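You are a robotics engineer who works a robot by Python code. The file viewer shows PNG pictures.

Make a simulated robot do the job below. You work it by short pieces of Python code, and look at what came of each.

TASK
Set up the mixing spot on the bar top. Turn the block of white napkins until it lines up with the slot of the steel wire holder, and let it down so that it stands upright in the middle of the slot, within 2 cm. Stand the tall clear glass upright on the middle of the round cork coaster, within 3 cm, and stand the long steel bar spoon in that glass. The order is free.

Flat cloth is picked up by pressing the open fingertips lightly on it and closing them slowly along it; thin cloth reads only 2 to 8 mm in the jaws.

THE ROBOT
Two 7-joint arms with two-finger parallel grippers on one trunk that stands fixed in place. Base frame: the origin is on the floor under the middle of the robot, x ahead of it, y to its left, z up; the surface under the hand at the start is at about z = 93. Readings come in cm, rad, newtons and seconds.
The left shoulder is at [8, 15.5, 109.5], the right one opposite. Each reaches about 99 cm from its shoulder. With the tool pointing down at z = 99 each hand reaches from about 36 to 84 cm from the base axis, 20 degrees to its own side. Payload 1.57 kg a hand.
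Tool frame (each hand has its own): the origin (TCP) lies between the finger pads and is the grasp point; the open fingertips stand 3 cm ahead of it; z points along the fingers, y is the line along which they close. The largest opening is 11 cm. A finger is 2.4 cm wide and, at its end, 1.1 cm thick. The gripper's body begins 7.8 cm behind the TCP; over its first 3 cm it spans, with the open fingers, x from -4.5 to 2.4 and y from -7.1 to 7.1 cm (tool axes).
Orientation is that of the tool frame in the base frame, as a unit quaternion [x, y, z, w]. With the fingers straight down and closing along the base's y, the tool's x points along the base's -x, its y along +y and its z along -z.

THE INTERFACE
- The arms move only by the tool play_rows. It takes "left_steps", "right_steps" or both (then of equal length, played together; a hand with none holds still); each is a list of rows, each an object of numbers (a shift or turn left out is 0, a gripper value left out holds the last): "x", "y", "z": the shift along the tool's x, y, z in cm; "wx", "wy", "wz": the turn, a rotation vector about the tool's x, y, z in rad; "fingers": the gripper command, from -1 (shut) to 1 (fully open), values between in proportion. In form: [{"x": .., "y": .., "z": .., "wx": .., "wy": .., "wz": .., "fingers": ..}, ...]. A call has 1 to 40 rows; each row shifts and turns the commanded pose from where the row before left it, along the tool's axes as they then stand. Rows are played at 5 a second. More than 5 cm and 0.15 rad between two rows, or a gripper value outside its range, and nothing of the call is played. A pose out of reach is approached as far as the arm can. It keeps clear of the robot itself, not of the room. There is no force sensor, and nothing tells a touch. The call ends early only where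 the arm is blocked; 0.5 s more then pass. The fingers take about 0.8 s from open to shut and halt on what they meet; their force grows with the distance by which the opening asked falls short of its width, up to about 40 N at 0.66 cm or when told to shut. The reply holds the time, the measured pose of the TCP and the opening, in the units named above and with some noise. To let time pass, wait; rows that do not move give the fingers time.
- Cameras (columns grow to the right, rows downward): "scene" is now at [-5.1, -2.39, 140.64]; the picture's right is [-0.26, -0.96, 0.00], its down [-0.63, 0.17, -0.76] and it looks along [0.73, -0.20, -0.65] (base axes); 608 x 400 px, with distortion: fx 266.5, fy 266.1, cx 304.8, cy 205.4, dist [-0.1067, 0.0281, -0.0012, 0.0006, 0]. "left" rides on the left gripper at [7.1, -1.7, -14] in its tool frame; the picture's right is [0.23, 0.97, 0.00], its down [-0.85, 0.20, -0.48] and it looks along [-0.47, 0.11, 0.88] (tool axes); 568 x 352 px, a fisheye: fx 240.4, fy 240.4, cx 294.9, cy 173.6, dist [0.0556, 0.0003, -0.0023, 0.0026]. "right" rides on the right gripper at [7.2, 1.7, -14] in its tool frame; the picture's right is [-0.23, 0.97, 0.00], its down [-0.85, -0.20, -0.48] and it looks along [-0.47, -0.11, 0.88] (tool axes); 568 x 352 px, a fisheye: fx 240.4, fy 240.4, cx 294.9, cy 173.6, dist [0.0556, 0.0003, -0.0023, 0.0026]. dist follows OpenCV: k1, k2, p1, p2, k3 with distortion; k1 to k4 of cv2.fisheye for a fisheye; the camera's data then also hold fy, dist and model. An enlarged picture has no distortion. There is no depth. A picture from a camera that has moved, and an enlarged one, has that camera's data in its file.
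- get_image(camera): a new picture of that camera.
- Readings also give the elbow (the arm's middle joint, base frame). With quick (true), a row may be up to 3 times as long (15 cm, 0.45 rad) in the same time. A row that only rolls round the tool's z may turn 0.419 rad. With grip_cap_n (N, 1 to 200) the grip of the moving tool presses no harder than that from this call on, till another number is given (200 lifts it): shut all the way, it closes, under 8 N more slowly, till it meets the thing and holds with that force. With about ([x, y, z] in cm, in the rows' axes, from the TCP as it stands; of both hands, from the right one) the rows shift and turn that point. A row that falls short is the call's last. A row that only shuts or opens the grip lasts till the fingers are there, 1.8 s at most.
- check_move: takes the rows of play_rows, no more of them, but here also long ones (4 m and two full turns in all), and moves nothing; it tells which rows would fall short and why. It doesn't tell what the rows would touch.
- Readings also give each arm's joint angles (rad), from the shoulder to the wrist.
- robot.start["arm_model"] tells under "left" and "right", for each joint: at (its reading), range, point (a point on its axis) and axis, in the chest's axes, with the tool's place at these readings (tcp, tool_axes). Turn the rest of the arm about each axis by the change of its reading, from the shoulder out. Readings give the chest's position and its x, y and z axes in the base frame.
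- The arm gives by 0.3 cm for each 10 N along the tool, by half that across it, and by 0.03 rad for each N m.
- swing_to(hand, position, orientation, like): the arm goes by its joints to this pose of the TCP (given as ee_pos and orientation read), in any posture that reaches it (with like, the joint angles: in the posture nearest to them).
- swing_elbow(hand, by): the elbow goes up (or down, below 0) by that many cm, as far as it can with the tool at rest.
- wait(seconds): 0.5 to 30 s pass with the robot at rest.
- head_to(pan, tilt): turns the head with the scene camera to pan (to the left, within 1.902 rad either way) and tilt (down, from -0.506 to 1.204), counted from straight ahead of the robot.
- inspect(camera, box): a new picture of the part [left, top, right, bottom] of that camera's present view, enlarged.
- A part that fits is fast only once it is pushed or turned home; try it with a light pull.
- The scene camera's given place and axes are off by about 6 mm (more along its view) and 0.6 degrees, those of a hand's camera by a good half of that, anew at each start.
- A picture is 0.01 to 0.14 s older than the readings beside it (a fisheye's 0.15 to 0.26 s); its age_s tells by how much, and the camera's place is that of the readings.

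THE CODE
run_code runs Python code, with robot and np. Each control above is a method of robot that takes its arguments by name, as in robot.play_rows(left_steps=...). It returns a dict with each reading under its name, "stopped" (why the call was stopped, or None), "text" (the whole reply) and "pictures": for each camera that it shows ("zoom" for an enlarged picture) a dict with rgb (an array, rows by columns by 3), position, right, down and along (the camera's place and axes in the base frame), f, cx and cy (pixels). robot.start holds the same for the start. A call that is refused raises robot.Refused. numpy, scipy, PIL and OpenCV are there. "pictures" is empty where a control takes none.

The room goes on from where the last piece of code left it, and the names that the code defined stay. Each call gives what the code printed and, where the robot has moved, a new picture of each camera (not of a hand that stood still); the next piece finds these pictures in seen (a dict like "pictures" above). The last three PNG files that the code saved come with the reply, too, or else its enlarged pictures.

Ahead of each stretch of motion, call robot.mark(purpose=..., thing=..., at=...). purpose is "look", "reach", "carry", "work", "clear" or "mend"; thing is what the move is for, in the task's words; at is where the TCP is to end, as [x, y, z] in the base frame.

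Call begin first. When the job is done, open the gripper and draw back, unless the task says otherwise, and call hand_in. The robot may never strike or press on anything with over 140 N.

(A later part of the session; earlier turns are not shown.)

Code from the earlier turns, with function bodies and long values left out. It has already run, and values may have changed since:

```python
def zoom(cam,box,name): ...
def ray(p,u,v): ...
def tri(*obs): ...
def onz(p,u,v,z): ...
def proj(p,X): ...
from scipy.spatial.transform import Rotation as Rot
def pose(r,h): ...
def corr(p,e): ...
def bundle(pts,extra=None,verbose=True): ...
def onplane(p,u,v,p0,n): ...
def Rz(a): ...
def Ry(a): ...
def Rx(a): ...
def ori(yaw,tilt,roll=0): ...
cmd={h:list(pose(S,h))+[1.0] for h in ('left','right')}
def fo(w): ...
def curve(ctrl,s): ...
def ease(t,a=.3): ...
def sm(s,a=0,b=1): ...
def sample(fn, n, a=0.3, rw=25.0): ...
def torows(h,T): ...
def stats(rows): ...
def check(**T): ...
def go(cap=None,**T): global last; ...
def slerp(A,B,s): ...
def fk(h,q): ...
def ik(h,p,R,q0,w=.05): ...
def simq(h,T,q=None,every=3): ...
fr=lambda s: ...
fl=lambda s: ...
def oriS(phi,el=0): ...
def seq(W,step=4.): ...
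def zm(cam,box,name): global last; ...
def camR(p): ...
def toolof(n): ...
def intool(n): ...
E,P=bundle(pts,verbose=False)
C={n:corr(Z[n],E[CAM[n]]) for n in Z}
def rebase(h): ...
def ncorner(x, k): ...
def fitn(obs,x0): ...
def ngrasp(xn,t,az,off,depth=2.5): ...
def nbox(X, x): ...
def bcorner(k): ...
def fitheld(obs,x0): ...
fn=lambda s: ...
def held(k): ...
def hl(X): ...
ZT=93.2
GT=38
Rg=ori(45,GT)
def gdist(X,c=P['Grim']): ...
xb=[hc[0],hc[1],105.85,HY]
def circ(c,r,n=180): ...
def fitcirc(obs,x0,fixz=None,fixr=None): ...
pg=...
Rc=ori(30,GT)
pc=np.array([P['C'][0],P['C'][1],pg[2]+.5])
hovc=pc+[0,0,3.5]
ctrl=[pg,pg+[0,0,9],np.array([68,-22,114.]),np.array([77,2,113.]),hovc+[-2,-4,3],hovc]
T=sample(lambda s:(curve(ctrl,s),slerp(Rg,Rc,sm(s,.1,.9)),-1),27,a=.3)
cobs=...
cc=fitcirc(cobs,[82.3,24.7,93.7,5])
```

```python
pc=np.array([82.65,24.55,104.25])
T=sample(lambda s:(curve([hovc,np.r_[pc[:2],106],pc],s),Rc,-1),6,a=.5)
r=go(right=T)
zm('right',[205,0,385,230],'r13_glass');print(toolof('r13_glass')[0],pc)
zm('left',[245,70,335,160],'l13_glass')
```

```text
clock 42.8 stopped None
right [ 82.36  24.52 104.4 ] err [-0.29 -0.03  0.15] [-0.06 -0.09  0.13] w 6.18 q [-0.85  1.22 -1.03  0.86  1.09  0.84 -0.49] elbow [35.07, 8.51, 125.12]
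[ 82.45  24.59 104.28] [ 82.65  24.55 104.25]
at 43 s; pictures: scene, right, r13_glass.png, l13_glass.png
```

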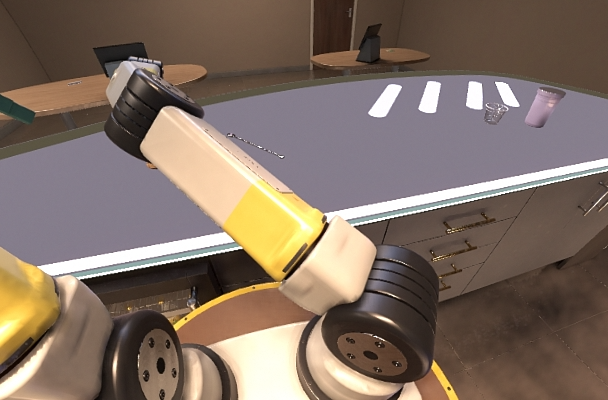

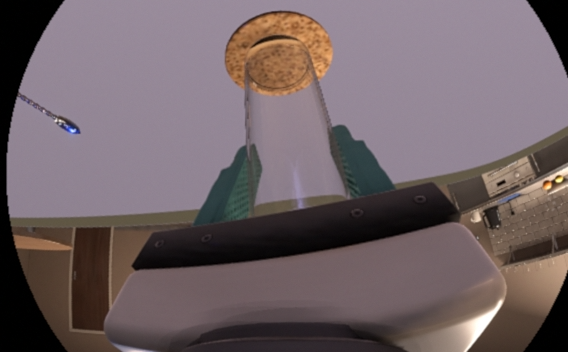

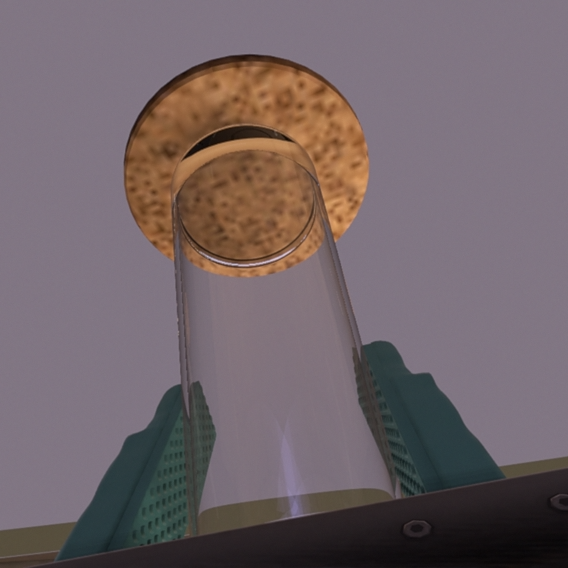

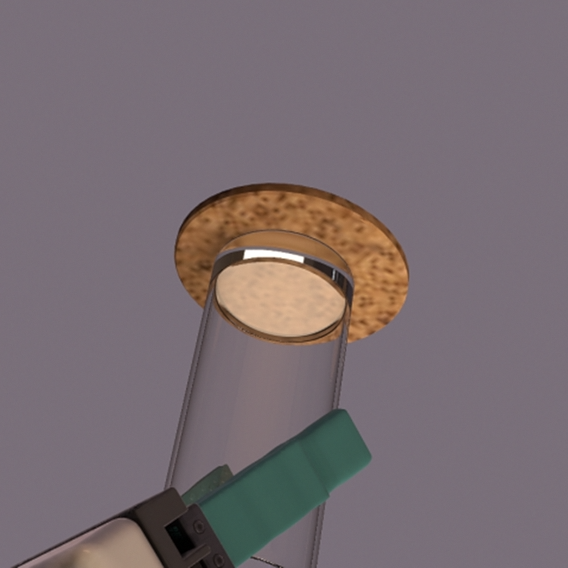

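```python
zm('right',[15,80,100,150],'r13_spoon')
print('drop',tri((C['s_spoon'],506,293),(C['r_spoon'],220,255),(C['l2_spoon'],84,206),(C['r7_nap'],13,316),(C['r9_glass'],151,497)))
print('neck',tri((C['s_spoon'],486,284),(C['r_spoon'],245,275),(C['l2_spoon'],107,217),(C['r7_nap'],26,326)))
print(proj(C['r13_spoon'],P['Sbneck']))
sd=P['Sbneck']-P['Sneck'];SY=np.degrees(np.arctan2(sd[1],sd[0]));print(SY,np.linalg.norm(sd));sd/=np.linalg.norm(sd)
sg=P['Sneck']+5.6*sd;ps=np.array([sg[0],sg[1],ZT+3.0]);Rs=ori(SY,0);hovs=ps+[0,0,5.5];print(ps)
pa=pc.copy();pb=pa-10*Rc[:,2]+[0,0,.5]
T1=[(pa,Rc,fo(10))]+sample(lambda s:(pa+(pb-pa)*s,Rc,fo(10)),6,a=.45)
ctrl=[pb,pb+[-2,-3,3],np.array([74,2,113.]),hovs+[-1,1,5],hovs]
T2=sample(lambda s:(curve(ctrl,s),slerp(Rc,Rs,sm(s,.05,1)),fo(10)+(fo(3.2)-fo(10))*sm(s,.3,.9)),18,a=.3)
gc=np.array([82.42,24.6,108.7])
for p,Q,f in (T1+T2)[::2]:
    w=(f+1)*2.75;pp=[p+Q@[sx*1.2,sy*(w+t),z] for sx in(-1,1) for sy in(-1,1) for t in(0,1.1) for z in(3,1.5,0,-3,-6)]+[p+Q@[x,y,-7.8] for x in(-4.5,0,2.4) for y in(-7,-3,0,3,7)]+[p+Q@[x,y,-11] for x in(6,10) for y in(0,4)]
    print(p,round(2*w,1),round(min(gdist(X,gc) for X in pp),1),round(min(nbox(X,xb) for X in pp),1))
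qs=simq('right',T1+T2+[(ps,Rs,0)],every=4)
print(stats(torows('right',T1+T2)),robot.check_move(right_steps=torows('right',T1+T2+[(ps,Rs,0)]))['text'])
def spoonpath(phi,n=30,top=None,pitch=4):
    Re=ori(phi,90-pitch,180);top=np.array([gc[0],gc[1],133.]) if top is None else top
    ctrl=[ps,ps+[-1,0,12],np.array([66,-8,120.]),np.array([68,8,133.]),top+[-3,-4,3],top]
    rv=Rot.from_matrix(Rs.T@Re).as_rotvec()
    if rv[2]<0: a=np.linalg.norm(rv);rv=rv/a*(a-2*np.pi)
    return sample(lambda s:(curve(ctrl,s),Rs@Rot.from_rotvec(rv*sm(s,.1,.97)).as_matrix(),-1),n,a=.25),Re
for phi in (45,55,65):
    T3,Re=spoonpath(phi);Rl_=ori(phi,74,180);end=[(gc+Rz(phi)@[4.5,0,6.5],Rl_,-1)]
    print(phi,robot.check_move(right_steps=torows('right',[T1[-1],T2[8],T2[-1],(ps,Rs,0)]+T3+end))['text'])
    simq('right',T3+end,q=qs,every=5)
```

```text
drop (array([ 73.11, -15.32,  93.35]), array([0.14, 0.05, 0.1 , 0.08, 0.17]))
neck (array([ 74.04, -14.54,  93.49]), array([0.05, 0.02, 0.09, 0.16]))
[200.66 514.89]
37.23022064207071 23.263878456721958
[ 78.53 -11.14  96.2 ]
[ 82.65  24.55 104.25] 10.0 1.6 16.2
[ 81.36  23.81 106.27] 10.0 1.7 15.1
[ 78.6   22.21 110.62] 10.0 2.0 14.0
[ 77.32  21.47 112.63] 10.0 3.5 14.2
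[ 76.85  20.47 113.23] 10.0 3.9 13.8
[ 76.02  16.53 113.75] 10.0 5.0 12.5
[ 75.59  11.19 113.24] 10.0 7.7 12.2
[ 75.58   5.95 112.08] 9.0 11.8 12.3
[ 75.9    0.92 110.46] 7.3 16.9 11.8
[ 76.51  -3.86 108.36] 5.3 20.7 12.1
[ 77.41  -8.19 105.63] 3.6 22.9 12.9
[ 78.27 -10.72 102.82] 3.2 24.4 13.7
[ 78.53 -11.14 101.7 ] 3.2 24.6 13.8
0 [ 82.65  24.55 104.25] [-0.83  1.24 -1.03  0.81  1.08  0.86 -0.47] 0.0 elb [ 35.84   8.23 124.23] wr [ 69.68  17.07 123.39]
4 [ 78.6   22.21 110.62] [-0.95  1.07 -1.07  1.04  1.05  0.87 -0.55] 0.0 elb [ 31.25   8.34 130.62] wr [ 65.63  14.73 129.77]
8 [ 76.85  20.47 113.23] [-1.    1.   -1.09  1.12  1.04  0.88 -0.59] 0.0 elb [ 29.32   7.73 133.17] wr [ 63.89  12.99 132.38]
12 [ 75.59  11.19 113.24] [-0.92  0.92 -1.1   1.2   0.96  1.02 -0.71] 0.0 elb [ 30.15   4.31 135.41] wr [ 65.11   4.95 134.26]
16 [ 75.9    0.92 110.46] [-0.73  0.96 -1.1   1.07  0.86  1.27 -0.79] 0.0 elb [ 35.02   0.38 133.4 ] wr [ 69.85  -2.85 133.7 ]
20 [ 77.41  -8.19 105.63] [-0.48  1.1  -1.07  0.79  0.79  1.51 -0.84] 0.0 elb [ 41.37  -4.79 127.55] wr [ 76.01  -9.1  129.87]
24 [ 78.53 -11.14 101.7 ] [-0.37  1.19 -1.06  0.66  0.79  1.56 -0.84] 0.0 elb [ 43.82  -7.26 123.76] wr [ 78.52 -11.13 126.  ]
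25 [ 78.53 -11.14  96.2 ] [-0.4   1.23 -1.04  0.77  0.8   1.44 -0.88] 0.0 elb [ 43.99  -5.81 122.35] wr [ 78.52 -11.13 120.5 ]
(np.float64(2.7317649664828187), np.float64(0.060230881904366984)) every row is in reach
45 right hand would fall short: row 15, 16, 17, 18 (row 15: joint 6 at its end (1 is at the shoulder); short by 2.2 cm and 0.14 rad; another posture of the arm reaches the last pose)
0 [ 78.5  -11.14  96.45] [-0.4   1.23 -1.05  0.77  0.8   1.44 -0.88] 0.0 elb [ 43.96  -5.83 122.47] wr [ 78.49 -11.13 120.75]
5 [ 75.22  -9.47 107.63] [-0.43  1.09 -1.08  0.73  0.78  1.66 -0.78] 0.0 elb [ 41.71  -6.35 127.76] wr [ 76.18 -10.67 131.88]
10 [ 71.75  -3.47 118.66] [-0.1   1.05 -0.13  0.25  0.48  2.01  0.14] 0.63 elb [ 43.74 -14.97 126.1 ] wr [ 76.01 -14.46 139.6 ]
15 [ 71.66   3.75 125.96] [-0.02  0.83  0.1   0.68  0.75  1.64  0.72] 0.0 elb [ 39.51 -18.11 133.  ] wr [ 73.85 -16.34 139.45]
20 [ 74.25  11.94 131.24] [-0.06  0.6   0.16  1.2   1.16  1.01  1.  ] 0.0 elb [ 33.29 -18.2  139.56] wr [ 67.35 -10.7  136.77]
25 [ 79.66  21.01 133.88] [-0.23  0.62  0.26  1.27  1.67  0.36  1.06] 0.0 elb [ 32.98 -13.49 139.88] wr [ 63.66   2.81 135.73]
30 [ 85.6   27.78 115.2 ] [-0.35  0.96  0.17  1.06  1.59  0.21  1.18] 0.01 elb [ 40.03  -6.22 130.51] wr [ 69.08  11.27 121.89]
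55 right hand would fall short: row 14, 15, 16, 17, 18, 19, 20, 21, 22, 23, 24, 25, 26, 27, 28, 29, 30, 31, 32, 33, 34, 35 (row 14: joint 6 at its end (1 is at the shoulder); short by 2.4 cm and 0.14 rad; another posture of the arm reaches the last pose)
0 [ 78.51 -11.14  96.45] [-0.4   1.23 -1.05  0.77  0.8   1.44 -0.88] 0.0 elb [ 43.96  -5.83 122.46] wr [ 78.5  -11.13 120.75]
5 [ 75.29  -9.54 107.42] [-0.44  1.09 -1.08  0.73  0.77  1.65 -0.79] 0.0 elb [ 41.77  -6.27 127.62] wr [ 76.25 -10.53 131.69]
10 [ 71.77  -3.56 118.55] [-0.07  1.04  0.18  0.27  0.17  2.01  0.15] 1.38 elb [ 43.62 -14.87 126.35] wr [ 75.99 -13.64 139.57]
15 [ 71.65   3.7  125.92] [-0.01  1.07  0.58  0.21  0.31  1.88  0.93] 0.24 elb [ 43.96 -15.51 125.62] wr [ 75.86 -15.57 139.98]
20 [ 74.25  11.95 131.24] [0.17 0.78 0.67 0.99 0.68 1.06 1.25] 0.0 elb [ 37.62 -22.23 134.56] wr [ 70.73 -11.29 137.43]
25 [ 79.69  21.05 133.88] [0.03 0.76 0.7  1.14 0.97 0.4  1.48] 0.0 elb [ 37.32 -18.09 135.68] wr [ 67.     0.42 135.84]
30 [ 85.    28.29 115.2 ] [-0.19  1.04  0.47  0.95  0.88  0.31  1.61] 0.0 elb [ 42.62  -9.65 127.41] wr [ 71.6    9.15 121.89]
65 right hand would fall short: row 13, 14, 15, 16, 17, 18, 19, 20, 21, 22, 23, 24, 25, 26, 27, 28, 29, 30, 31, 32, 33, 34, 35 (row 13: joint 6 at its end (1 is at the shoulder); short by 0.7 cm and 0.035 rad; another posture of the arm reaches the last pose)
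0 [ 78.51 -11.14  96.44] [-0.4   1.23 -1.05  0.77  0.8   1.44 -0.88] 0.0 elb [ 43.96  -5.83 122.46] wr [ 78.5  -11.13 120.74]
5 [ 75.38  -9.6  107.22] [-0.44  1.09 -1.08  0.73  0.77  1.65 -0.79] 0.0 elb [ 41.81  -6.18 127.51] wr [ 76.31 -10.4  131.48]
10 [ 71.8   -3.65 118.43] [-0.07  1.03  0.26  0.3   0.06  2.01  0.13] 2.06 elb [ 43.39 -14.77 126.82] wr [ 75.93 -12.79 139.52]
15 [ 71.64   3.65 125.87] [-0.01  1.08  0.72  0.21  0.16  1.94  0.92] 2.02 elb [ 43.99 -15.15 125.54] wr [ 75.93 -14.89 139.83]
20 [ 74.26  11.95 131.25] [-0.12  1.17  0.81  0.03  0.31  1.64  1.54] 1.54 elb [ 44.57 -10.52 123.34] wr [ 75.95 -11.22 138.79]
25 [ 79.73  21.1  133.88] [-0.26  1.2   0.78  0.03  0.29  1.13  2.02] 3.75 elb [ 43.66  -5.23 122.83] wr [ 74.94  -1.25 137.96]
30 [ 84.32  28.68 115.2 ] [-0.09  1.19  0.81  0.78  0.27  0.51  1.9 ] 0.01 elb [ 44.97 -11.3  122.51] wr [ 74.46   7.51 121.9 ]
at 43 s; pictures: scene, r13_spoon.png
```

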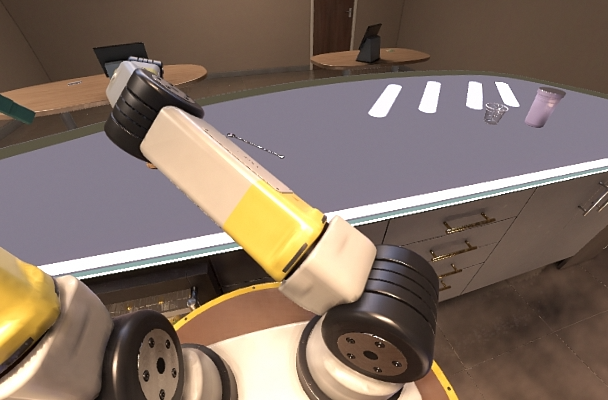

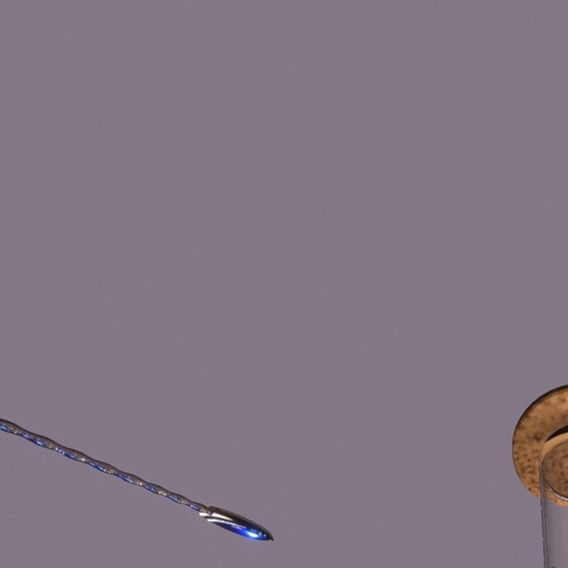

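```python
def spoonpath(phi,A,n=32,top=None,pitch=4,r0=.12,t0=.04):
    Re=ori(phi,90-pitch,180);top=np.array([gc[0],gc[1],133.]) if top is None else top
    ctrl=[ps,ps+[-1,0,11],np.array([73,-5,120.]),np.array([75,9,132.]),top+[-2,-4,2.5],top]
    def fn(s):
        u=sm(s,r0,.97);v=sm(s,t0,.9)
        return curve(ctrl,s),ori(SY+(phi-SY)*u+A*np.sin(np.pi*u),(90-pitch)*v,180*u),-1
    return sample(fn,n,a=.25),Re
for phi,A in [(50,0),(50,20),(55,10),(55,25),(62,15)]:
    T3,Re=spoonpath(phi,A);Rl_=ori(phi,74,180);end=[(gc+Rz(phi)@[4.5,0,6.5],Rl_,-1)]
    rows=torows('right',[T1[-1],T2[8],T2[-1],(ps,Rs,0)]+T3+end)
    print(phi,A,stats(rows[4:-1]),robot.check_move(right_steps=rows)['text'])
    simq('right',T3+end,q=qs,every=6)
```

```text
50 0 (np.float64(3.048528685863698), np.float64(0.1556346796688405)) every row is in reach
0 [ 78.51 -11.14  96.43] [-0.4   1.23 -1.05  0.77  0.8   1.44 -0.88] 0.0 elb [ 43.96  -5.83 122.46] wr [ 78.5  -11.13 120.73]
6 [ 76.56  -7.85 109.39] [-0.55  0.99 -1.1   0.95  0.84  1.43 -0.79] 0.0 elb [ 38.67  -4.07 131.45] wr [ 72.99 -10.61 133.27]
12 [ 75.73  -0.37 120.3 ] [-0.79  0.78 -1.18  1.25  1.12  1.18 -0.19] 0.0 elb [ 30.67  -2.3  138.91] wr [ 64.81  -9.86 139.82]
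18 [ 76.62   7.55 127.45] [-0.89  0.68 -1.13  1.38  1.49  0.97  0.41] 0.0 elb [ 27.01  -2.3  141.38] wr [ 61.6   -7.22 139.58]
24 [ 79.    16.42 132.43] [-0.85  0.7  -0.91  1.34  1.92  0.85  0.97] 0.0 elb [ 28.25  -2.   140.49] wr [ 63.01  -1.41 136.55]
30 [ 82.34  24.43 133.1 ] [-0.77  0.84 -0.77  1.08  2.02  0.75  1.43] 0.0 elb [ 32.27   0.16 136.32] wr [ 66.75   5.86 134.79]
32 [ 85.31  28.05 115.2 ] [-0.73  1.08 -0.74  1.01  1.99  0.71  1.45] 0.0 elb [ 36.57   3.76 128.67] wr [ 70.3   10.15 121.9 ]
50 20 (np.float64(3.0915916384037234), np.float64(0.1533044602159207)) every row is in reach
0 [ 78.51 -11.14  96.42] [-0.4   1.23 -1.05  0.77  0.8   1.44 -0.88] 0.0 elb [ 43.96  -5.83 122.45] wr [ 78.5  -11.13 120.72]
6 [ 76.55  -7.82 109.46] [-0.54  0.99 -1.09  0.94  0.84  1.43 -0.83] 0.0 elb [ 38.76  -4.34 131.47] wr [ 73.09 -10.79 133.33]
12 [ 75.76   0.55 121.28] [-0.62  0.78 -1.04  1.1   1.17  1.36 -0.33] 0.0 elb [ 33.48  -5.73 137.92] wr [ 67.71 -12.63 140.04]
18 [ 76.8    8.48 128.12] [-0.62  0.73 -0.91  1.14  1.5   1.28  0.38] 0.0 elb [ 32.62  -6.29 138.84] wr [ 67.3  -10.88 139.33]
24 [ 79.12  16.79 132.57] [-0.7   0.72 -0.78  1.23  1.83  0.98  1.02] 0.0 elb [ 31.06  -4.18 139.37] wr [ 65.91  -3.24 136.42]
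30 [ 82.34  24.43 133.1 ] [-0.74  0.82 -0.69  1.08  1.98  0.72  1.41] 0.0 elb [ 32.46  -0.78 136.67] wr [ 66.75   5.87 134.79]
32 [ 85.31  28.05 115.2 ] [-0.7   1.06 -0.67  1.01  1.95  0.68  1.43] 0.0 elb [ 36.83   2.92 129.09] wr [ 70.3   10.15 121.9 ]
55 10 (np.float64(3.059844261142327), np.float64(0.15237706016458125)) every row is in reach
0 [ 78.51 -11.14  96.42] [-0.4   1.23 -1.05  0.77  0.8   1.44 -0.88] 0.0 elb [ 43.96  -5.83 122.45] wr [ 78.5  -11.13 120.72]
6 [ 76.57  -7.88 109.35] [-0.54  0.99 -1.09  0.94  0.84  1.43 -0.82] 0.0 elb [ 38.78  -4.24 131.4 ] wr [ 73.11 -10.71 133.23]
12 [ 75.75   0.08 120.78] [-0.69  0.77 -1.1   1.17  1.14  1.27 -0.29] 0.0 elb [ 32.15  -4.3  138.55] wr [ 66.35 -11.55 139.94]
18 [ 76.71   8.03 127.8 ] [-0.71  0.7  -0.99  1.24  1.49  1.18  0.36] 0.0 elb [ 30.56  -4.97 140.04] wr [ 65.19  -9.91 139.45]
24 [ 79.06  16.61 132.51] [-0.71  0.73 -0.81  1.23  1.84  1.    1.01] 0.0 elb [ 31.06  -3.86 139.25] wr [ 65.93  -3.45 136.48]
30 [ 82.34  24.43 133.1 ] [-0.69  0.86 -0.71  1.01  1.95  0.83  1.47] 0.0 elb [ 33.92  -1.13 135.48] wr [ 68.43   4.58 134.79]
32 [ 85.    28.29 115.2 ] [-0.68  1.09 -0.7   0.95  1.92  0.78  1.46] 0.0 elb [ 37.8   2.5 128. ] wr [ 71.6    9.15 121.9 ]
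55 25 (np.float64(3.121860739682108), np.float64(0.15202367486691798)) every row is in reach
0 [ 78.51 -11.14  96.42] [-0.4   1.23 -1.05  0.77  0.8   1.44 -0.88] 0.0 elb [ 43.96  -5.83 122.45] wr [ 78.5  -11.13 120.72]
6 [ 76.56  -7.83 109.43] [-0.54  0.99 -1.08  0.94  0.83  1.43 -0.85] 0.0 elb [ 38.82  -4.43 131.44] wr [ 73.16 -10.84 133.31]
12 [ 75.78   0.78 121.52] [-0.55  0.8  -0.98  1.02  1.18  1.44 -0.37] 0.0 elb [ 34.9   -6.96 136.99] wr [ 69.15 -13.43 140.09]
18 [ 76.85   8.73 128.29] [-0.51  0.79 -0.84  0.99  1.5   1.41  0.4 ] 0.0 elb [ 35.32  -7.84 136.84] wr [ 69.99 -11.84 139.25]
24 [ 79.17  16.91 132.62] [-0.61  0.76 -0.72  1.12  1.79  1.09  1.06] 0.0 elb [ 33.26  -5.31 137.97] wr [ 68.19  -4.44 136.38]
30 [ 82.34  24.44 133.1 ] [-0.67  0.85 -0.65  1.01  1.92  0.81  1.46] 0.0 elb [ 34.04  -1.77 135.7 ] wr [ 68.43   4.58 134.79]
32 [ 85.    28.29 115.2 ] [-0.66  1.08 -0.64  0.95  1.88  0.76  1.45] 0.0 elb [ 37.97   1.93 128.28] wr [ 71.6    9.15 121.9 ]
62 15 (np.float64(3.0530046926495773), np.float64(0.1499528164363503)) every row is in reach
0 [ 78.51 -11.14  96.42] [-0.4   1.23 -1.05  0.77  0.8   1.44 -0.88] 0.0 elb [ 43.96  -5.83 122.45] wr [ 78.5  -11.13 120.72]
6 [ 76.58  -7.91 109.28] [-0.54  1.   -1.09  0.94  0.83  1.43 -0.83] 0.0 elb [ 38.86  -4.35 131.33] wr [ 73.2  -10.77 133.17]
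12 [ 75.75   0.31 121.04] [-0.63  0.78 -1.04  1.11  1.16  1.35 -0.34] 0.0 elb [ 33.44  -5.59 137.91] wr [ 67.66 -12.55 140.  ]
18 [ 76.76   8.3  127.99] [-0.58  0.75 -0.9   1.09  1.49  1.33  0.36] 0.0 elb [ 33.49  -6.72 138.23] wr [ 68.14 -11.36 139.38]
24 [ 79.11  16.74 132.55] [-0.6   0.78 -0.74  1.08  1.79  1.15  1.07] 0.0 elb [ 33.95  -5.32 137.35] wr [ 68.92  -4.98 136.44]
30 [ 82.34  24.44 133.09] [-0.6   0.91 -0.66  0.87  1.88  0.96  1.54] 0.0 elb [ 36.44  -2.51 133.5 ] wr [ 70.96   3.03 134.79]
32 [ 84.53  28.57 115.2 ] [-0.61  1.13 -0.67  0.84  1.84  0.9   1.5 ] 0.0 elb [ 39.55   1.08 126.36] wr [ 73.56   7.95 121.9 ]
at 43 s; pictures: scene
```

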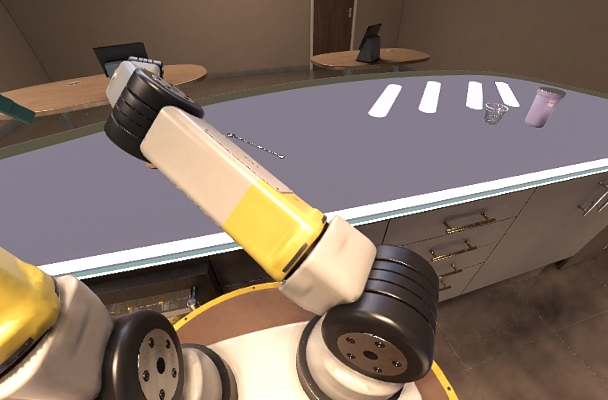

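```python
robot.mark(purpose='clear',thing='tall clear glass',at=[float(v) for v in pb])
r=go(right=T1)
if not r['stopped'] and r['right_width']>9:
    robot.mark(purpose='reach',thing='long steel bar spoon',at=[float(v) for v in ps])
    r=go(right=T2)
    zm('right',[215,15,375,215],'r14_spoon');print(toolof('r14_spoon')[0],hovs)
    zm('left',[235,75,345,200],'l14_glass')
    zm('left',[140,80,250,175],'l14_spoon')
```

```text
clock 45.2 stopped None
right [ 77.13  21.53 112.72] err [-0.19  0.06  0.09] [-0.16 -0.11  0.09] w 9.97 q [-1.    1.02 -1.09  1.11  1.05  0.88 -0.58] elbow [29.31, 8.16, 133.06]
clock 49.3 stopped None
right [ 78.39 -11.1  101.92] err [-0.14  0.04  0.22] [-0.22 -0.07  0.11] w 3.51 q [-0.39  1.17 -1.05  0.69  0.76  1.54 -0.85] elbow [43.46, -6.79, 124.66]
[ 78.56 -11.06 101.86] [ 78.53 -11.14 101.7 ]
at 49 s; pictures: scene, right, r14_spoon.png, l14_glass.png, l14_spoon.png
```

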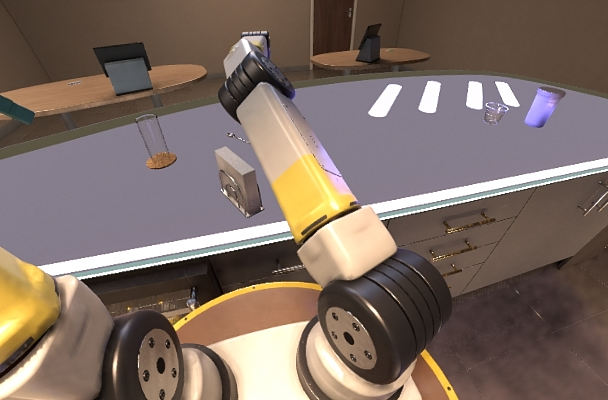

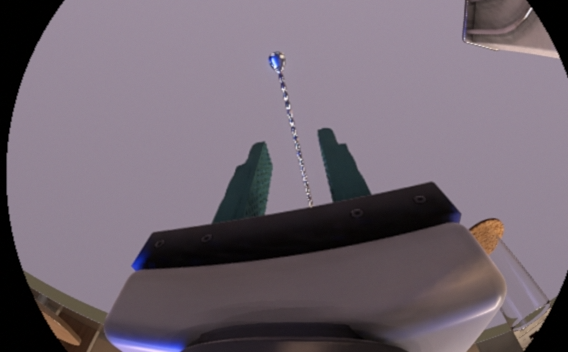

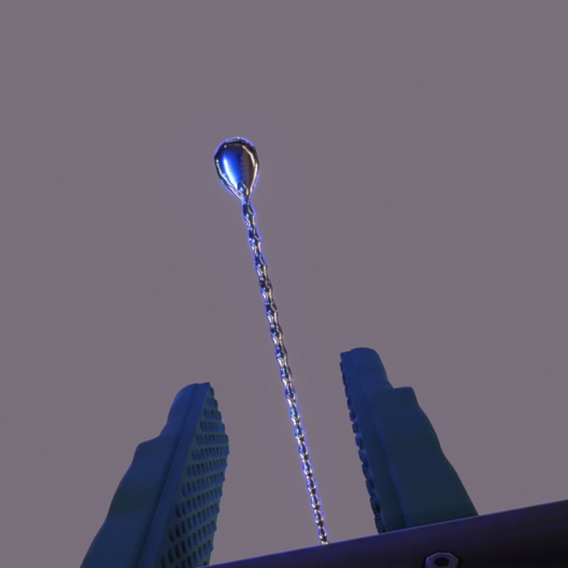

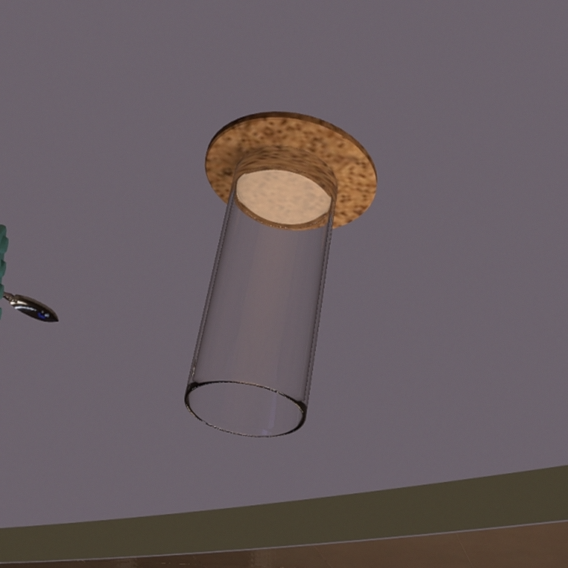

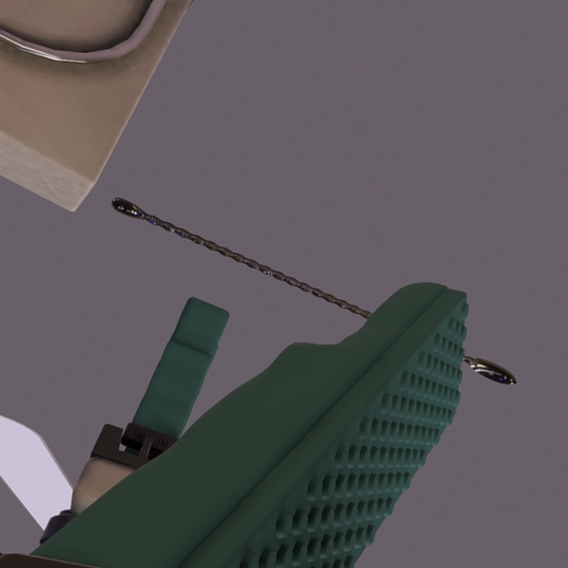

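```python
c1,d1=ray(C['r14_spoon'],246,203);_,d2=ray(C['r14_spoon'],324,540);n_=np.cross(d1,d2);n_/=np.linalg.norm(n_)
pt,Rt=toolof('r14_spoon')
for uv in [(113,201),(143,216),(200,241),(250,263),(300,285),(365,314),(468,360),(516,382)]:
    X=onplane(C['l14_spoon'],*uv,c1,n_);print(X,Rt.T@(X-pt))
for uv in [(0,423),(100,467),(200,508),(273,540)]:
    X=onplane(C['r13_spoon'],*uv,c1,n_);print('r13',X,Rt.T@(X-pt))
for uv in [(525,297),(486,284),(400,247),(318,211),(148,138),(94,116)]:
    X=onplane(C['s_spoon'],*uv,c1,n_);print('s',X,Rt.T@(X-pt))
print('finger tip corners',[proj(C['l14_spoon'],pt+Rt@[sx*1.1,y,2.97]) for sx in(1,-1) for y in (1.8,2.6)])
print('neck',tri((C['r14_spoon'],246,200),(C['l14_spoon'],143,216),(C['r_spoon'],245,275),(C['r7_nap'],26,326)))
print('drop end',tri((C['r14_spoon'],233,137),(C['l14_spoon'],112,201)), 'widths',[np.linalg.norm(onz(C['r14_spoon'],*a,93.55)-onz(C['r14_spoon'],*b,93.55)) for a,b in [((214,160),(259,155)),((262,300),(275,298))]])
print('tip',tri((C['r13_spoon'],273,540),(C['l14_spoon'],516,382),(C['l14_glass'],59,320)))
zm('scene',[120,100,200,180],'s14_glass')
```

```text
[ 72.63 -15.68  93.25] [ 7.49 -0.06  8.64]
[ 74.08 -14.58  93.38] [ 5.67 -0.06  8.5 ]
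[ 76.9  -12.47  93.4 ] [ 2.15 -0.08  8.48]
[ 79.49 -10.52  93.41] [-1.09 -0.1   8.45]
[82.21 -8.49 93.43] [-4.49 -0.12  8.42]
[85.95 -5.68 93.48] [-9.17 -0.15  8.35]
[92.4  -0.84 93.58] [-17.23  -0.19   8.23]
[95.65  1.61 93.68] [-21.3   -0.21   8.12]
r13 [87.44 -4.59 93.21] [-11.01  -0.18   8.61]
r13 [89.61 -2.95 93.35] [-13.73  -0.19   8.47]
r13 [92.63 -0.69 93.31] [-17.5   -0.21   8.49]
r13 [95.76  1.67 93.46] [-21.43  -0.23   8.33]
s [ 72.23 -15.93  93.68] [ 7.96 -0.02  8.21]
s [ 74.14 -14.52  93.48] [ 5.59 -0.05  8.4 ]
s [ 78.44 -11.3   93.52] [ 0.22 -0.08  8.34]
s [82.75 -8.06 93.61] [-5.18 -0.11  8.24]
s [92.51 -0.75 93.69] [-17.37  -0.18   8.11]
s [95.88  1.78 93.64] [-21.58  -0.21   8.15]
finger tip corners [array([190.91, 302.09]), array([192.49, 296.8 ]), array([227.04, 316.56]), array([228.94, 311.5 ])]
neck (array([ 74.11, -14.54,  93.35]), array([0.09, 0.05, 0.05, 0.11]))
drop end (array([ 72.55, -15.64,  93.32]), array([0., 0.])) widths [np.float64(1.5536538587747646), np.float64(0.5020821119906153)]
tip (array([94.54,  2.48, 94.39]), array([0.09, 0.04, 0.08]))
at 49 s; pictures: s14_glass.png
```

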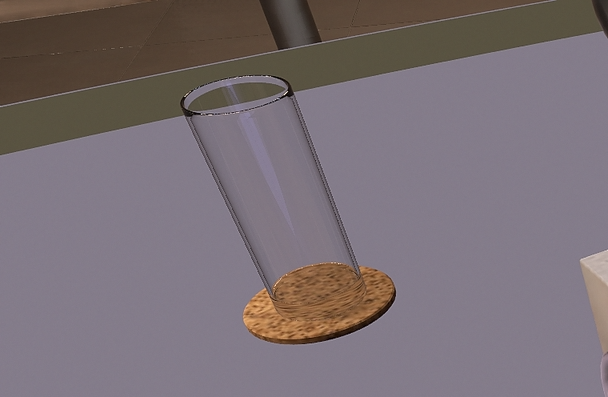

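```python
ps=hovs+Rs@[0,-.09,5.68]
f0=cmd['right'][2]
T=sample(lambda s:(hovs+(ps-hovs)*s,Rs,f0+(fo(2.2)-f0)*s),7,a=.5)
r=go(right=T)
zm('right',[235,20,355,200],'r15_spoon');print(toolof('r15_spoon')[0],ps)
zm('left',[150,90,200,135],'l15_spoon')
```

```text
clock 51.7 stopped None
right [ 78.47 -11.29  96.23] err [-0.11 -0.08  0.21] [-0.07 -0.15  0.11] w 2.26 q [-0.42  1.22 -1.06  0.81  0.82  1.43 -0.9 ] elbow [43.54, -5.07, 123.06]
[ 78.52 -11.03  96.04] [ 78.58 -11.21  96.02]
at 52 s; pictures: scene, right, r15_spoon.png, l15_spoon.png
```

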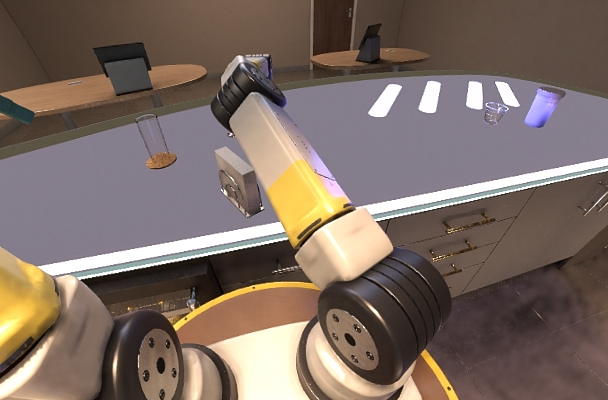

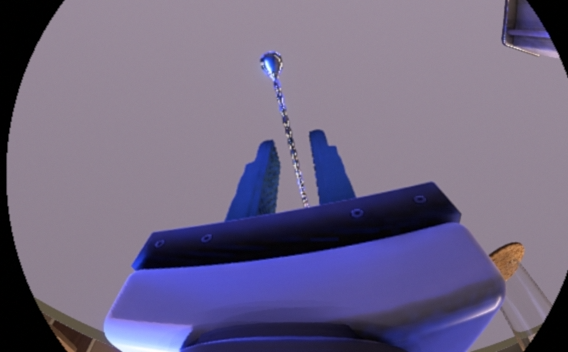

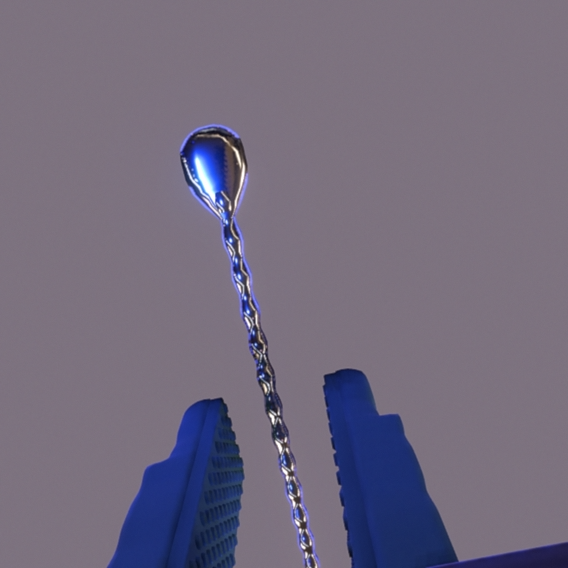

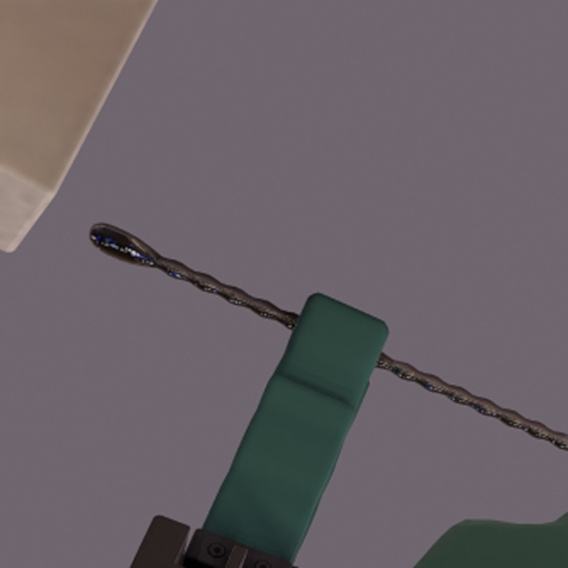

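```python
pt,Rt=toolof('r15_spoon')
c1,d1=ray(C['r15_spoon'],229,222);_,d2=ray(C['r15_spoon'],310,562);n_=np.cross(d1,d2);n_/=np.linalg.norm(n_)
zs=[]
for uv in [(156,261),(295,322),(382,360),(560,440)]:
    X=onplane(C['l15_spoon'],*uv,c1,n_);print(X,Rt.T@(X-pt));zs.append((Rt.T@(X-pt))[2])
for y in (1.9,2.2):
    tz=[Rt.T@(onplane(C['l15_spoon'],*uv,pt+y*Rt[:,1],Rt[:,1])-pt) for uv in [(314,292),(389,323)]];print(y,tz)
if np.mean([t[2] for t in tz])-np.mean(zs[1:3])>.1:
    r=go(cap=40,right=[(ps,Rs,-1)])
    zm('right',[235,20,355,200],'r16_spoon');zm('left',[150,90,200,135],'l16_spoon')
```

```text
[ 74.07 -14.46  93.44] [ 5.61 -0.02  2.6 ]
[ 77.45 -11.95  93.44] [ 1.41 -0.07  2.6 ]
[ 79.67 -10.3   93.44] [-1.36 -0.1   2.6 ]
[84.52 -6.69 93.52] [-7.41 -0.16  2.53]
1.9 [array([1.16, 1.9 , 2.81]), array([-1.16,  1.9 ,  2.89])]
2.2 [array([1.14, 2.2 , 2.64]), array([-1.16,  2.2 ,  2.71])]
at 52 s; pictures: none, as the robot has not moved
```

```python
ps=ps+[0,0,-.15]
r=go(cap=40,right=[(ps,Rs,fo(1.4)),(ps,Rs,-1)])
zm('right',[235,20,355,200],'r16_spoon');zm('left',[150,90,200,135],'l16_spoon');print(toolof('r16_spoon')[0])
```

```text
clock 52.5 stopped None
right [ 78.51 -11.31  96.22] err [-0.07 -0.1   0.35] [-0.07 -0.15  0.11] w 0.28 q [-0.42  1.23 -1.06  0.81  0.81  1.43 -0.9 ] elbow [43.81, -5.43, 123.1]
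[ 78.53 -11.06  95.98]
at 53 s; pictures: scene, right, r16_spoon.png, l16_spoon.png
```

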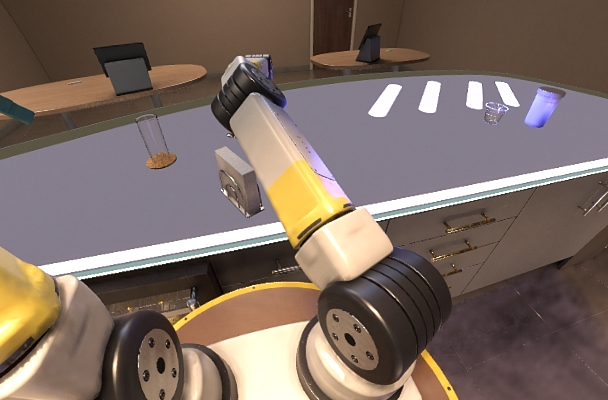

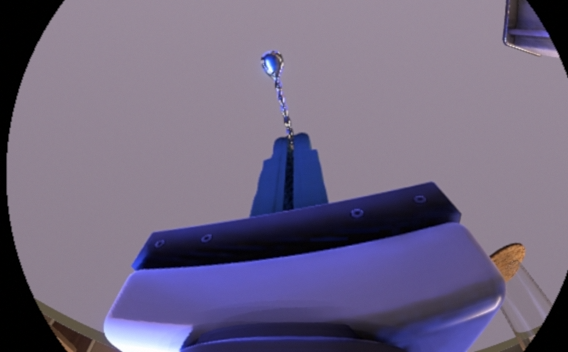

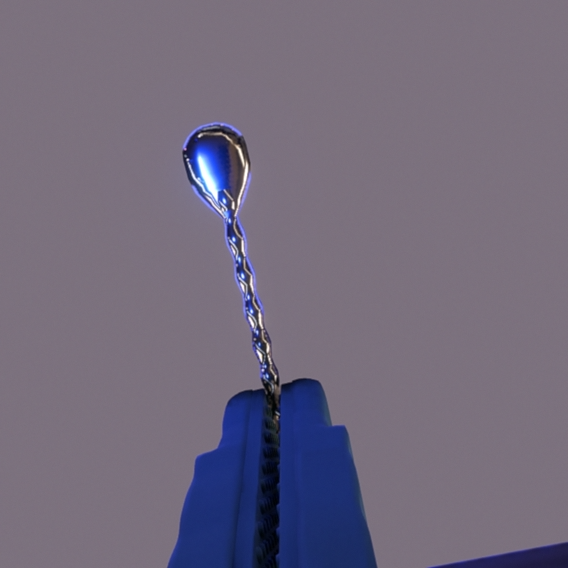

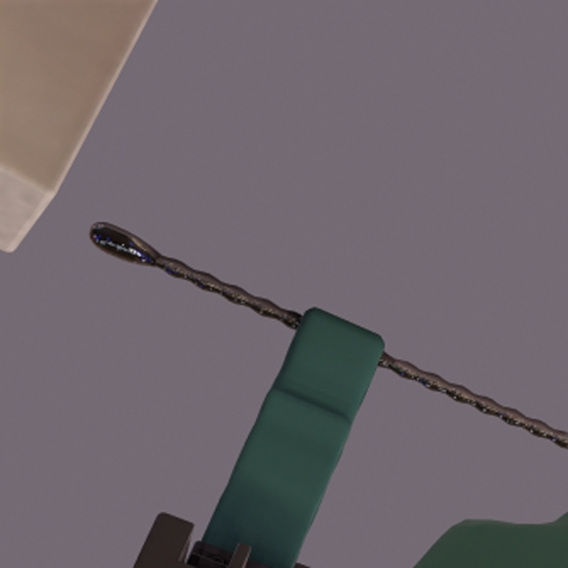

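```python
PHI=55
pl_=ps+[-.8,.4,4.5]
robot.mark(purpose='carry',thing='long steel bar spoon',at=[83.5,26.2,115.8])
r=go(right=sample(lambda s:(curve([ps,ps+[0,0,2.5],pl_],s),Rs,-1),5,a=.5))
zm('right',[235,20,355,200],'r17_spoon');zm('left',[140,90,250,185],'l17_spoon');print(toolof('r17_spoon')[0])
pt,Rt=toolof('r17_spoon');print([proj(C['l17_spoon'],pt+Rt@X) for X in ([7.5,0,2.7],[-21.4,0,2.35])])
```

```text
clock 53.8 stopped None
right [ 77.75 -10.78 100.75] err [-0.03  0.03  0.38] [-0.22 -0.07  0.11] w 0.28 q [-0.44  1.16 -1.07  0.8   0.78  1.49 -0.88] elbow [42.69, -5.5, 125.26]
[ 77.71 -10.68 100.71]
[array([ 68.85, 199.35]), array([502.42, 378.81])]
at 54 s; pictures: scene, right, r17_spoon.png, l17_spoon.png
```

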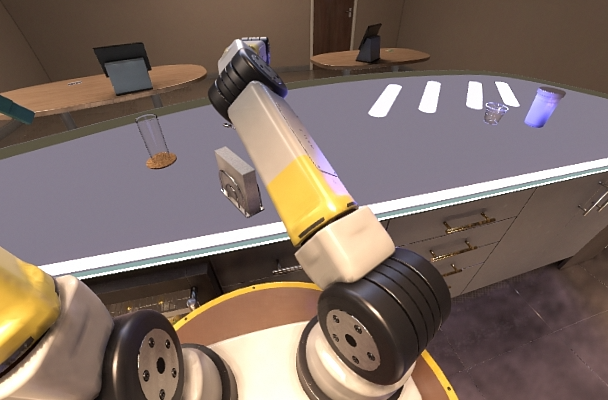

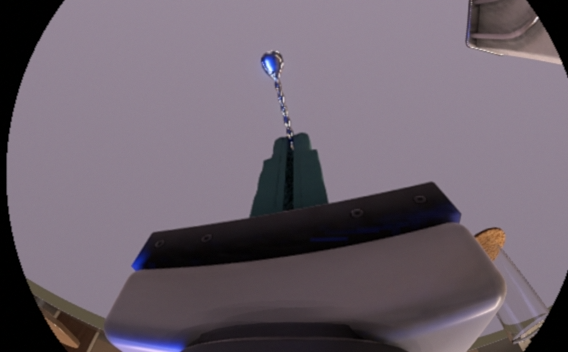

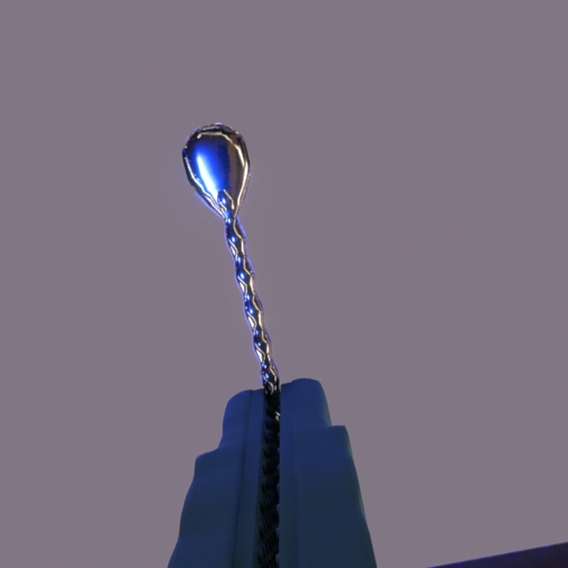

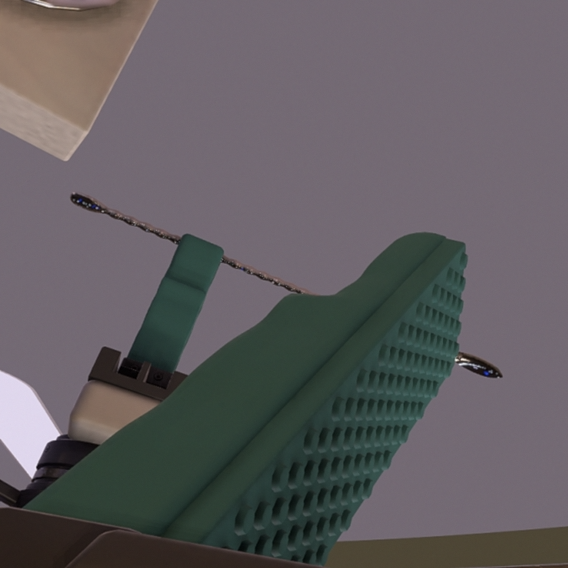

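```python
gr=fitcirc([('l14_glass',*uv) for uv in [(184,400),(307,415),(235,381),(258,437)]]+[('s14_glass',*uv) for uv in [(181,103),(292,87),(238,76),(238,114)]],[82.4,24.6,108.7,3.2])
gc=gr[:3].copy()
TIP=np.array([-21.4,0,2.35])
Re=ori(PHI,86,180);top=np.array([gc[0],gc[1],gc[2]+2.8])-Re@TIP;print(top)
ctrl=[pl_,pl_+[-1.5,1,8],np.array([73,-4,121.]),np.array([75,9,133.]),top+[-2,-4,2.5],top]
def fn(s):
    u=sm(s,.03,.97);v=sm(s,0,.9)
    return curve(ctrl,s),ori(SY+(PHI-SY)*u+10*np.sin(np.pi*u),86*v,180*u),-1
T3=sample(fn,33,a=.25)
for p,Q,f in T3[::3]+T3[-1:]: print(p,p+Q@TIP,round(min(gdist(p+Q@[x,0,2.5],gc) for x in np.linspace(-21.4,7.5,20)),1))
rows=torows('right',T3);print(stats(rows),robot.check_move(right_steps=torows('right',T3+[(gc+Rz(PHI)@[2,0,7.5],ori(PHI,74,180),-1)]))['text'])
```

```text
[ 82.72  24.49 108.58   3.23] [ 0.01  0.02  0.01 -0.05 -0.04 -0.02  0.09  0.01 -0.    0.  ]
[ 82.23  23.79 132.89]
[ 77.75 -10.78 100.56] [94.78  2.16 98.22] 22.2
[ 77.01  -9.95 104.33] [ 94.45   2.58 102.89] 21.6
[ 75.97  -7.47 110.41] [ 95.5    1.38 112.38] 23.3
[ 75.42  -4.15 115.94] [ 96.3   -1.77 120.59] 25.2
[ 75.34  -0.66 120.42] [ 96.05  -5.14 124.27] 23.6
[ 75.62   2.9  124.16] [ 94.8   -6.88 123.68] 21.8
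[ 76.21   6.55 127.32] [ 92.57  -5.6  120.39] 22.2
[ 77.1  10.4 130. ] [ 89.53  -0.67 116.34] 20.9
[ 78.37  14.59 132.17] [ 86.1    7.74 113.28] 14.4
[ 80.1   19.16 133.51] [ 83.14  17.68 112.25] 5.1
[ 81.86  23.04 133.26] [ 82.35  23.74 111.75] 3.2
[ 82.23  23.79 132.89] [ 82.72  24.49 111.38] 2.8
(np.float64(2.2978918312531116), np.float64(0.13856438185755113)) every row is in reach
at 54 s; pictures: scene
```

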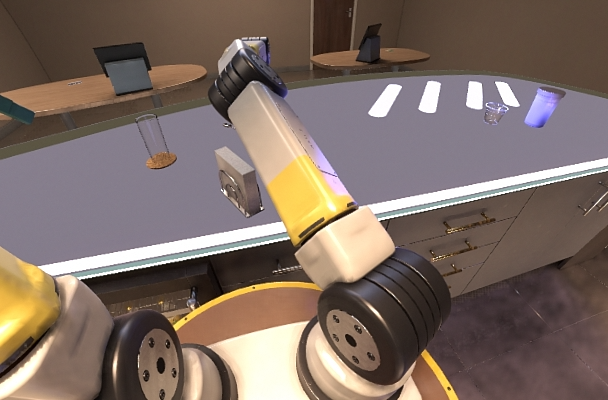

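```python
r=go(right=T3)
zm('left',[225,120,335,260],'l18');zm('scene',[90,20,220,180],'s18');zm('right',[235,20,355,200],'r18_spoon')
pt,Rt=toolof('r18_spoon');print(pt,pt+Rt@TIP,proj(C['l18'],pt+Rt@TIP),proj(C['s18'],pt+Rt@TIP))
```

```text
clock 60.7 stopped None
right [ 81.97  23.83 133.06] err [-0.26  0.04  0.17] [ 0.02 -0.24  0.13] w 0.28 q [-0.73  0.84 -0.76  1.07  1.99  0.86  1.44] elbow [33.19, -0.87, 136.09]
[ 81.99  23.99 133.02] [ 82.58  24.71 111.52] [285.15 222.38] [281.36 228.52]
at 61 s; pictures: scene, right, l18.png, s18.png, r18_spoon.png
```

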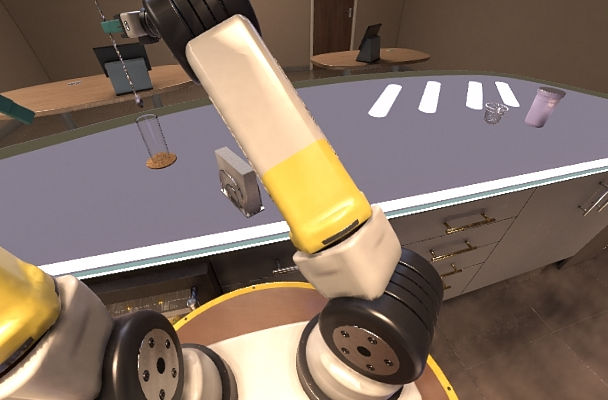

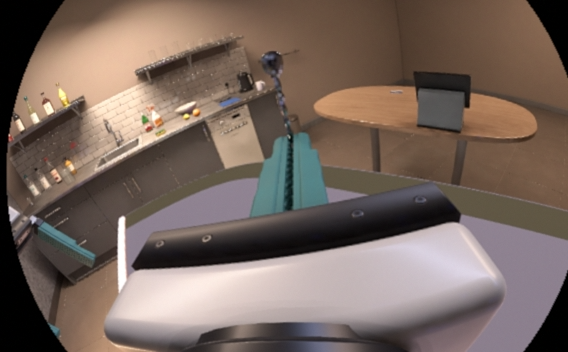

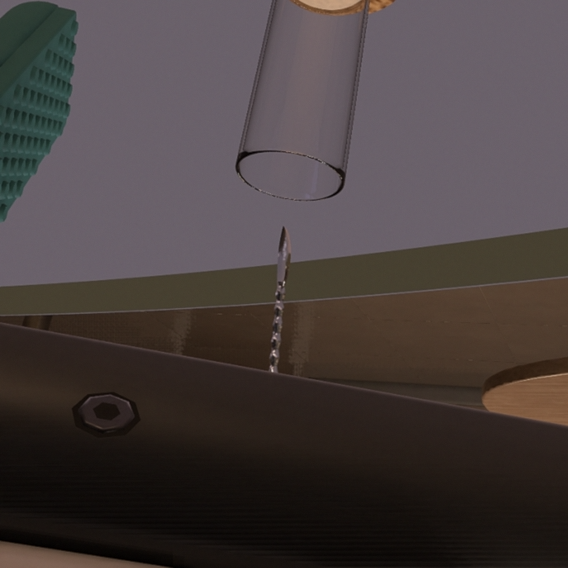

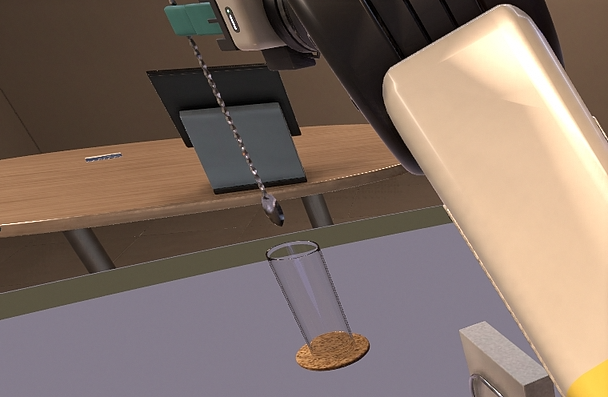

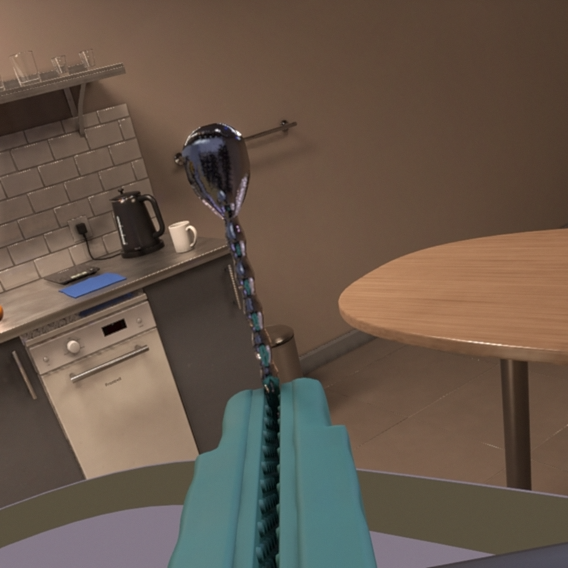

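```python
tp,res=tri((C['l18'],284,226),(C['s18'],279,226));rc,res2=tri((C['l18'],290.5,175.5),(C['s18'],293,250));print('tip',tp,res,Rt.T@(tp-pt),'rim',rc,res2,gc)
def onaxis(n,u,v,c):
    o,d=ray(C[n],u,v);t=((c[:2]-o[:2])@d[:2])/(d[:2]@d[:2]);X=o+t*d;return X[2],np.linalg.norm(X[:2]-c[:2])
print('floor',onaxis('l14_glass',284,197,gc),onaxis('l13_glass',281.5,297,gc),'coaster',onaxis('l14_glass',291,173,gc),onaxis('l14_glass',291,173,cc),'rim',onaxis('l14_glass',245.5,409,gc))
print('floor at start',onaxis('s_glass',287,299,P['Grim']),onaxis('l_glass',412,293,P['Grim']),'rim',onaxis('s_glass',300.5,96.5,P['Grim']),onaxis('l_glass',227,318,P['Grim']))
zm('left',[266,92,312,138],'l18_base');zm('scene',[138,140,184,172],'s18_base')
```

```text
tip [ 82.34  24.79 111.89] [0.04 0.04] [-21.03  -0.24   2.25] rim [ 82.68  24.47 108.56] [0.08 0.08] [ 82.72  24.49 108.58]
floor (np.float64(94.75525621124714), np.float64(0.021755564862108622)) (np.float64(94.62844454237299), np.float64(0.10963122747495074)) coaster (np.float64(92.98615135342749), np.float64(0.12956905258896104)) (np.float64(93.21694704973402), np.float64(0.02834786934419596)) rim (np.float64(108.47176637913832), np.float64(0.02521323007434306))
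floor at start (np.float64(94.25454584729546), np.float64(0.03009869198513833)) (np.float64(94.14065714020391), np.float64(0.05683825491657961)) rim (np.float64(108.12335155599824), np.float64(0.014972291586235824)) (np.float64(108.11228440054768), np.float64(0.019512725567654102))
at 61 s; pictures: l18_base.png, s18_base.png
```

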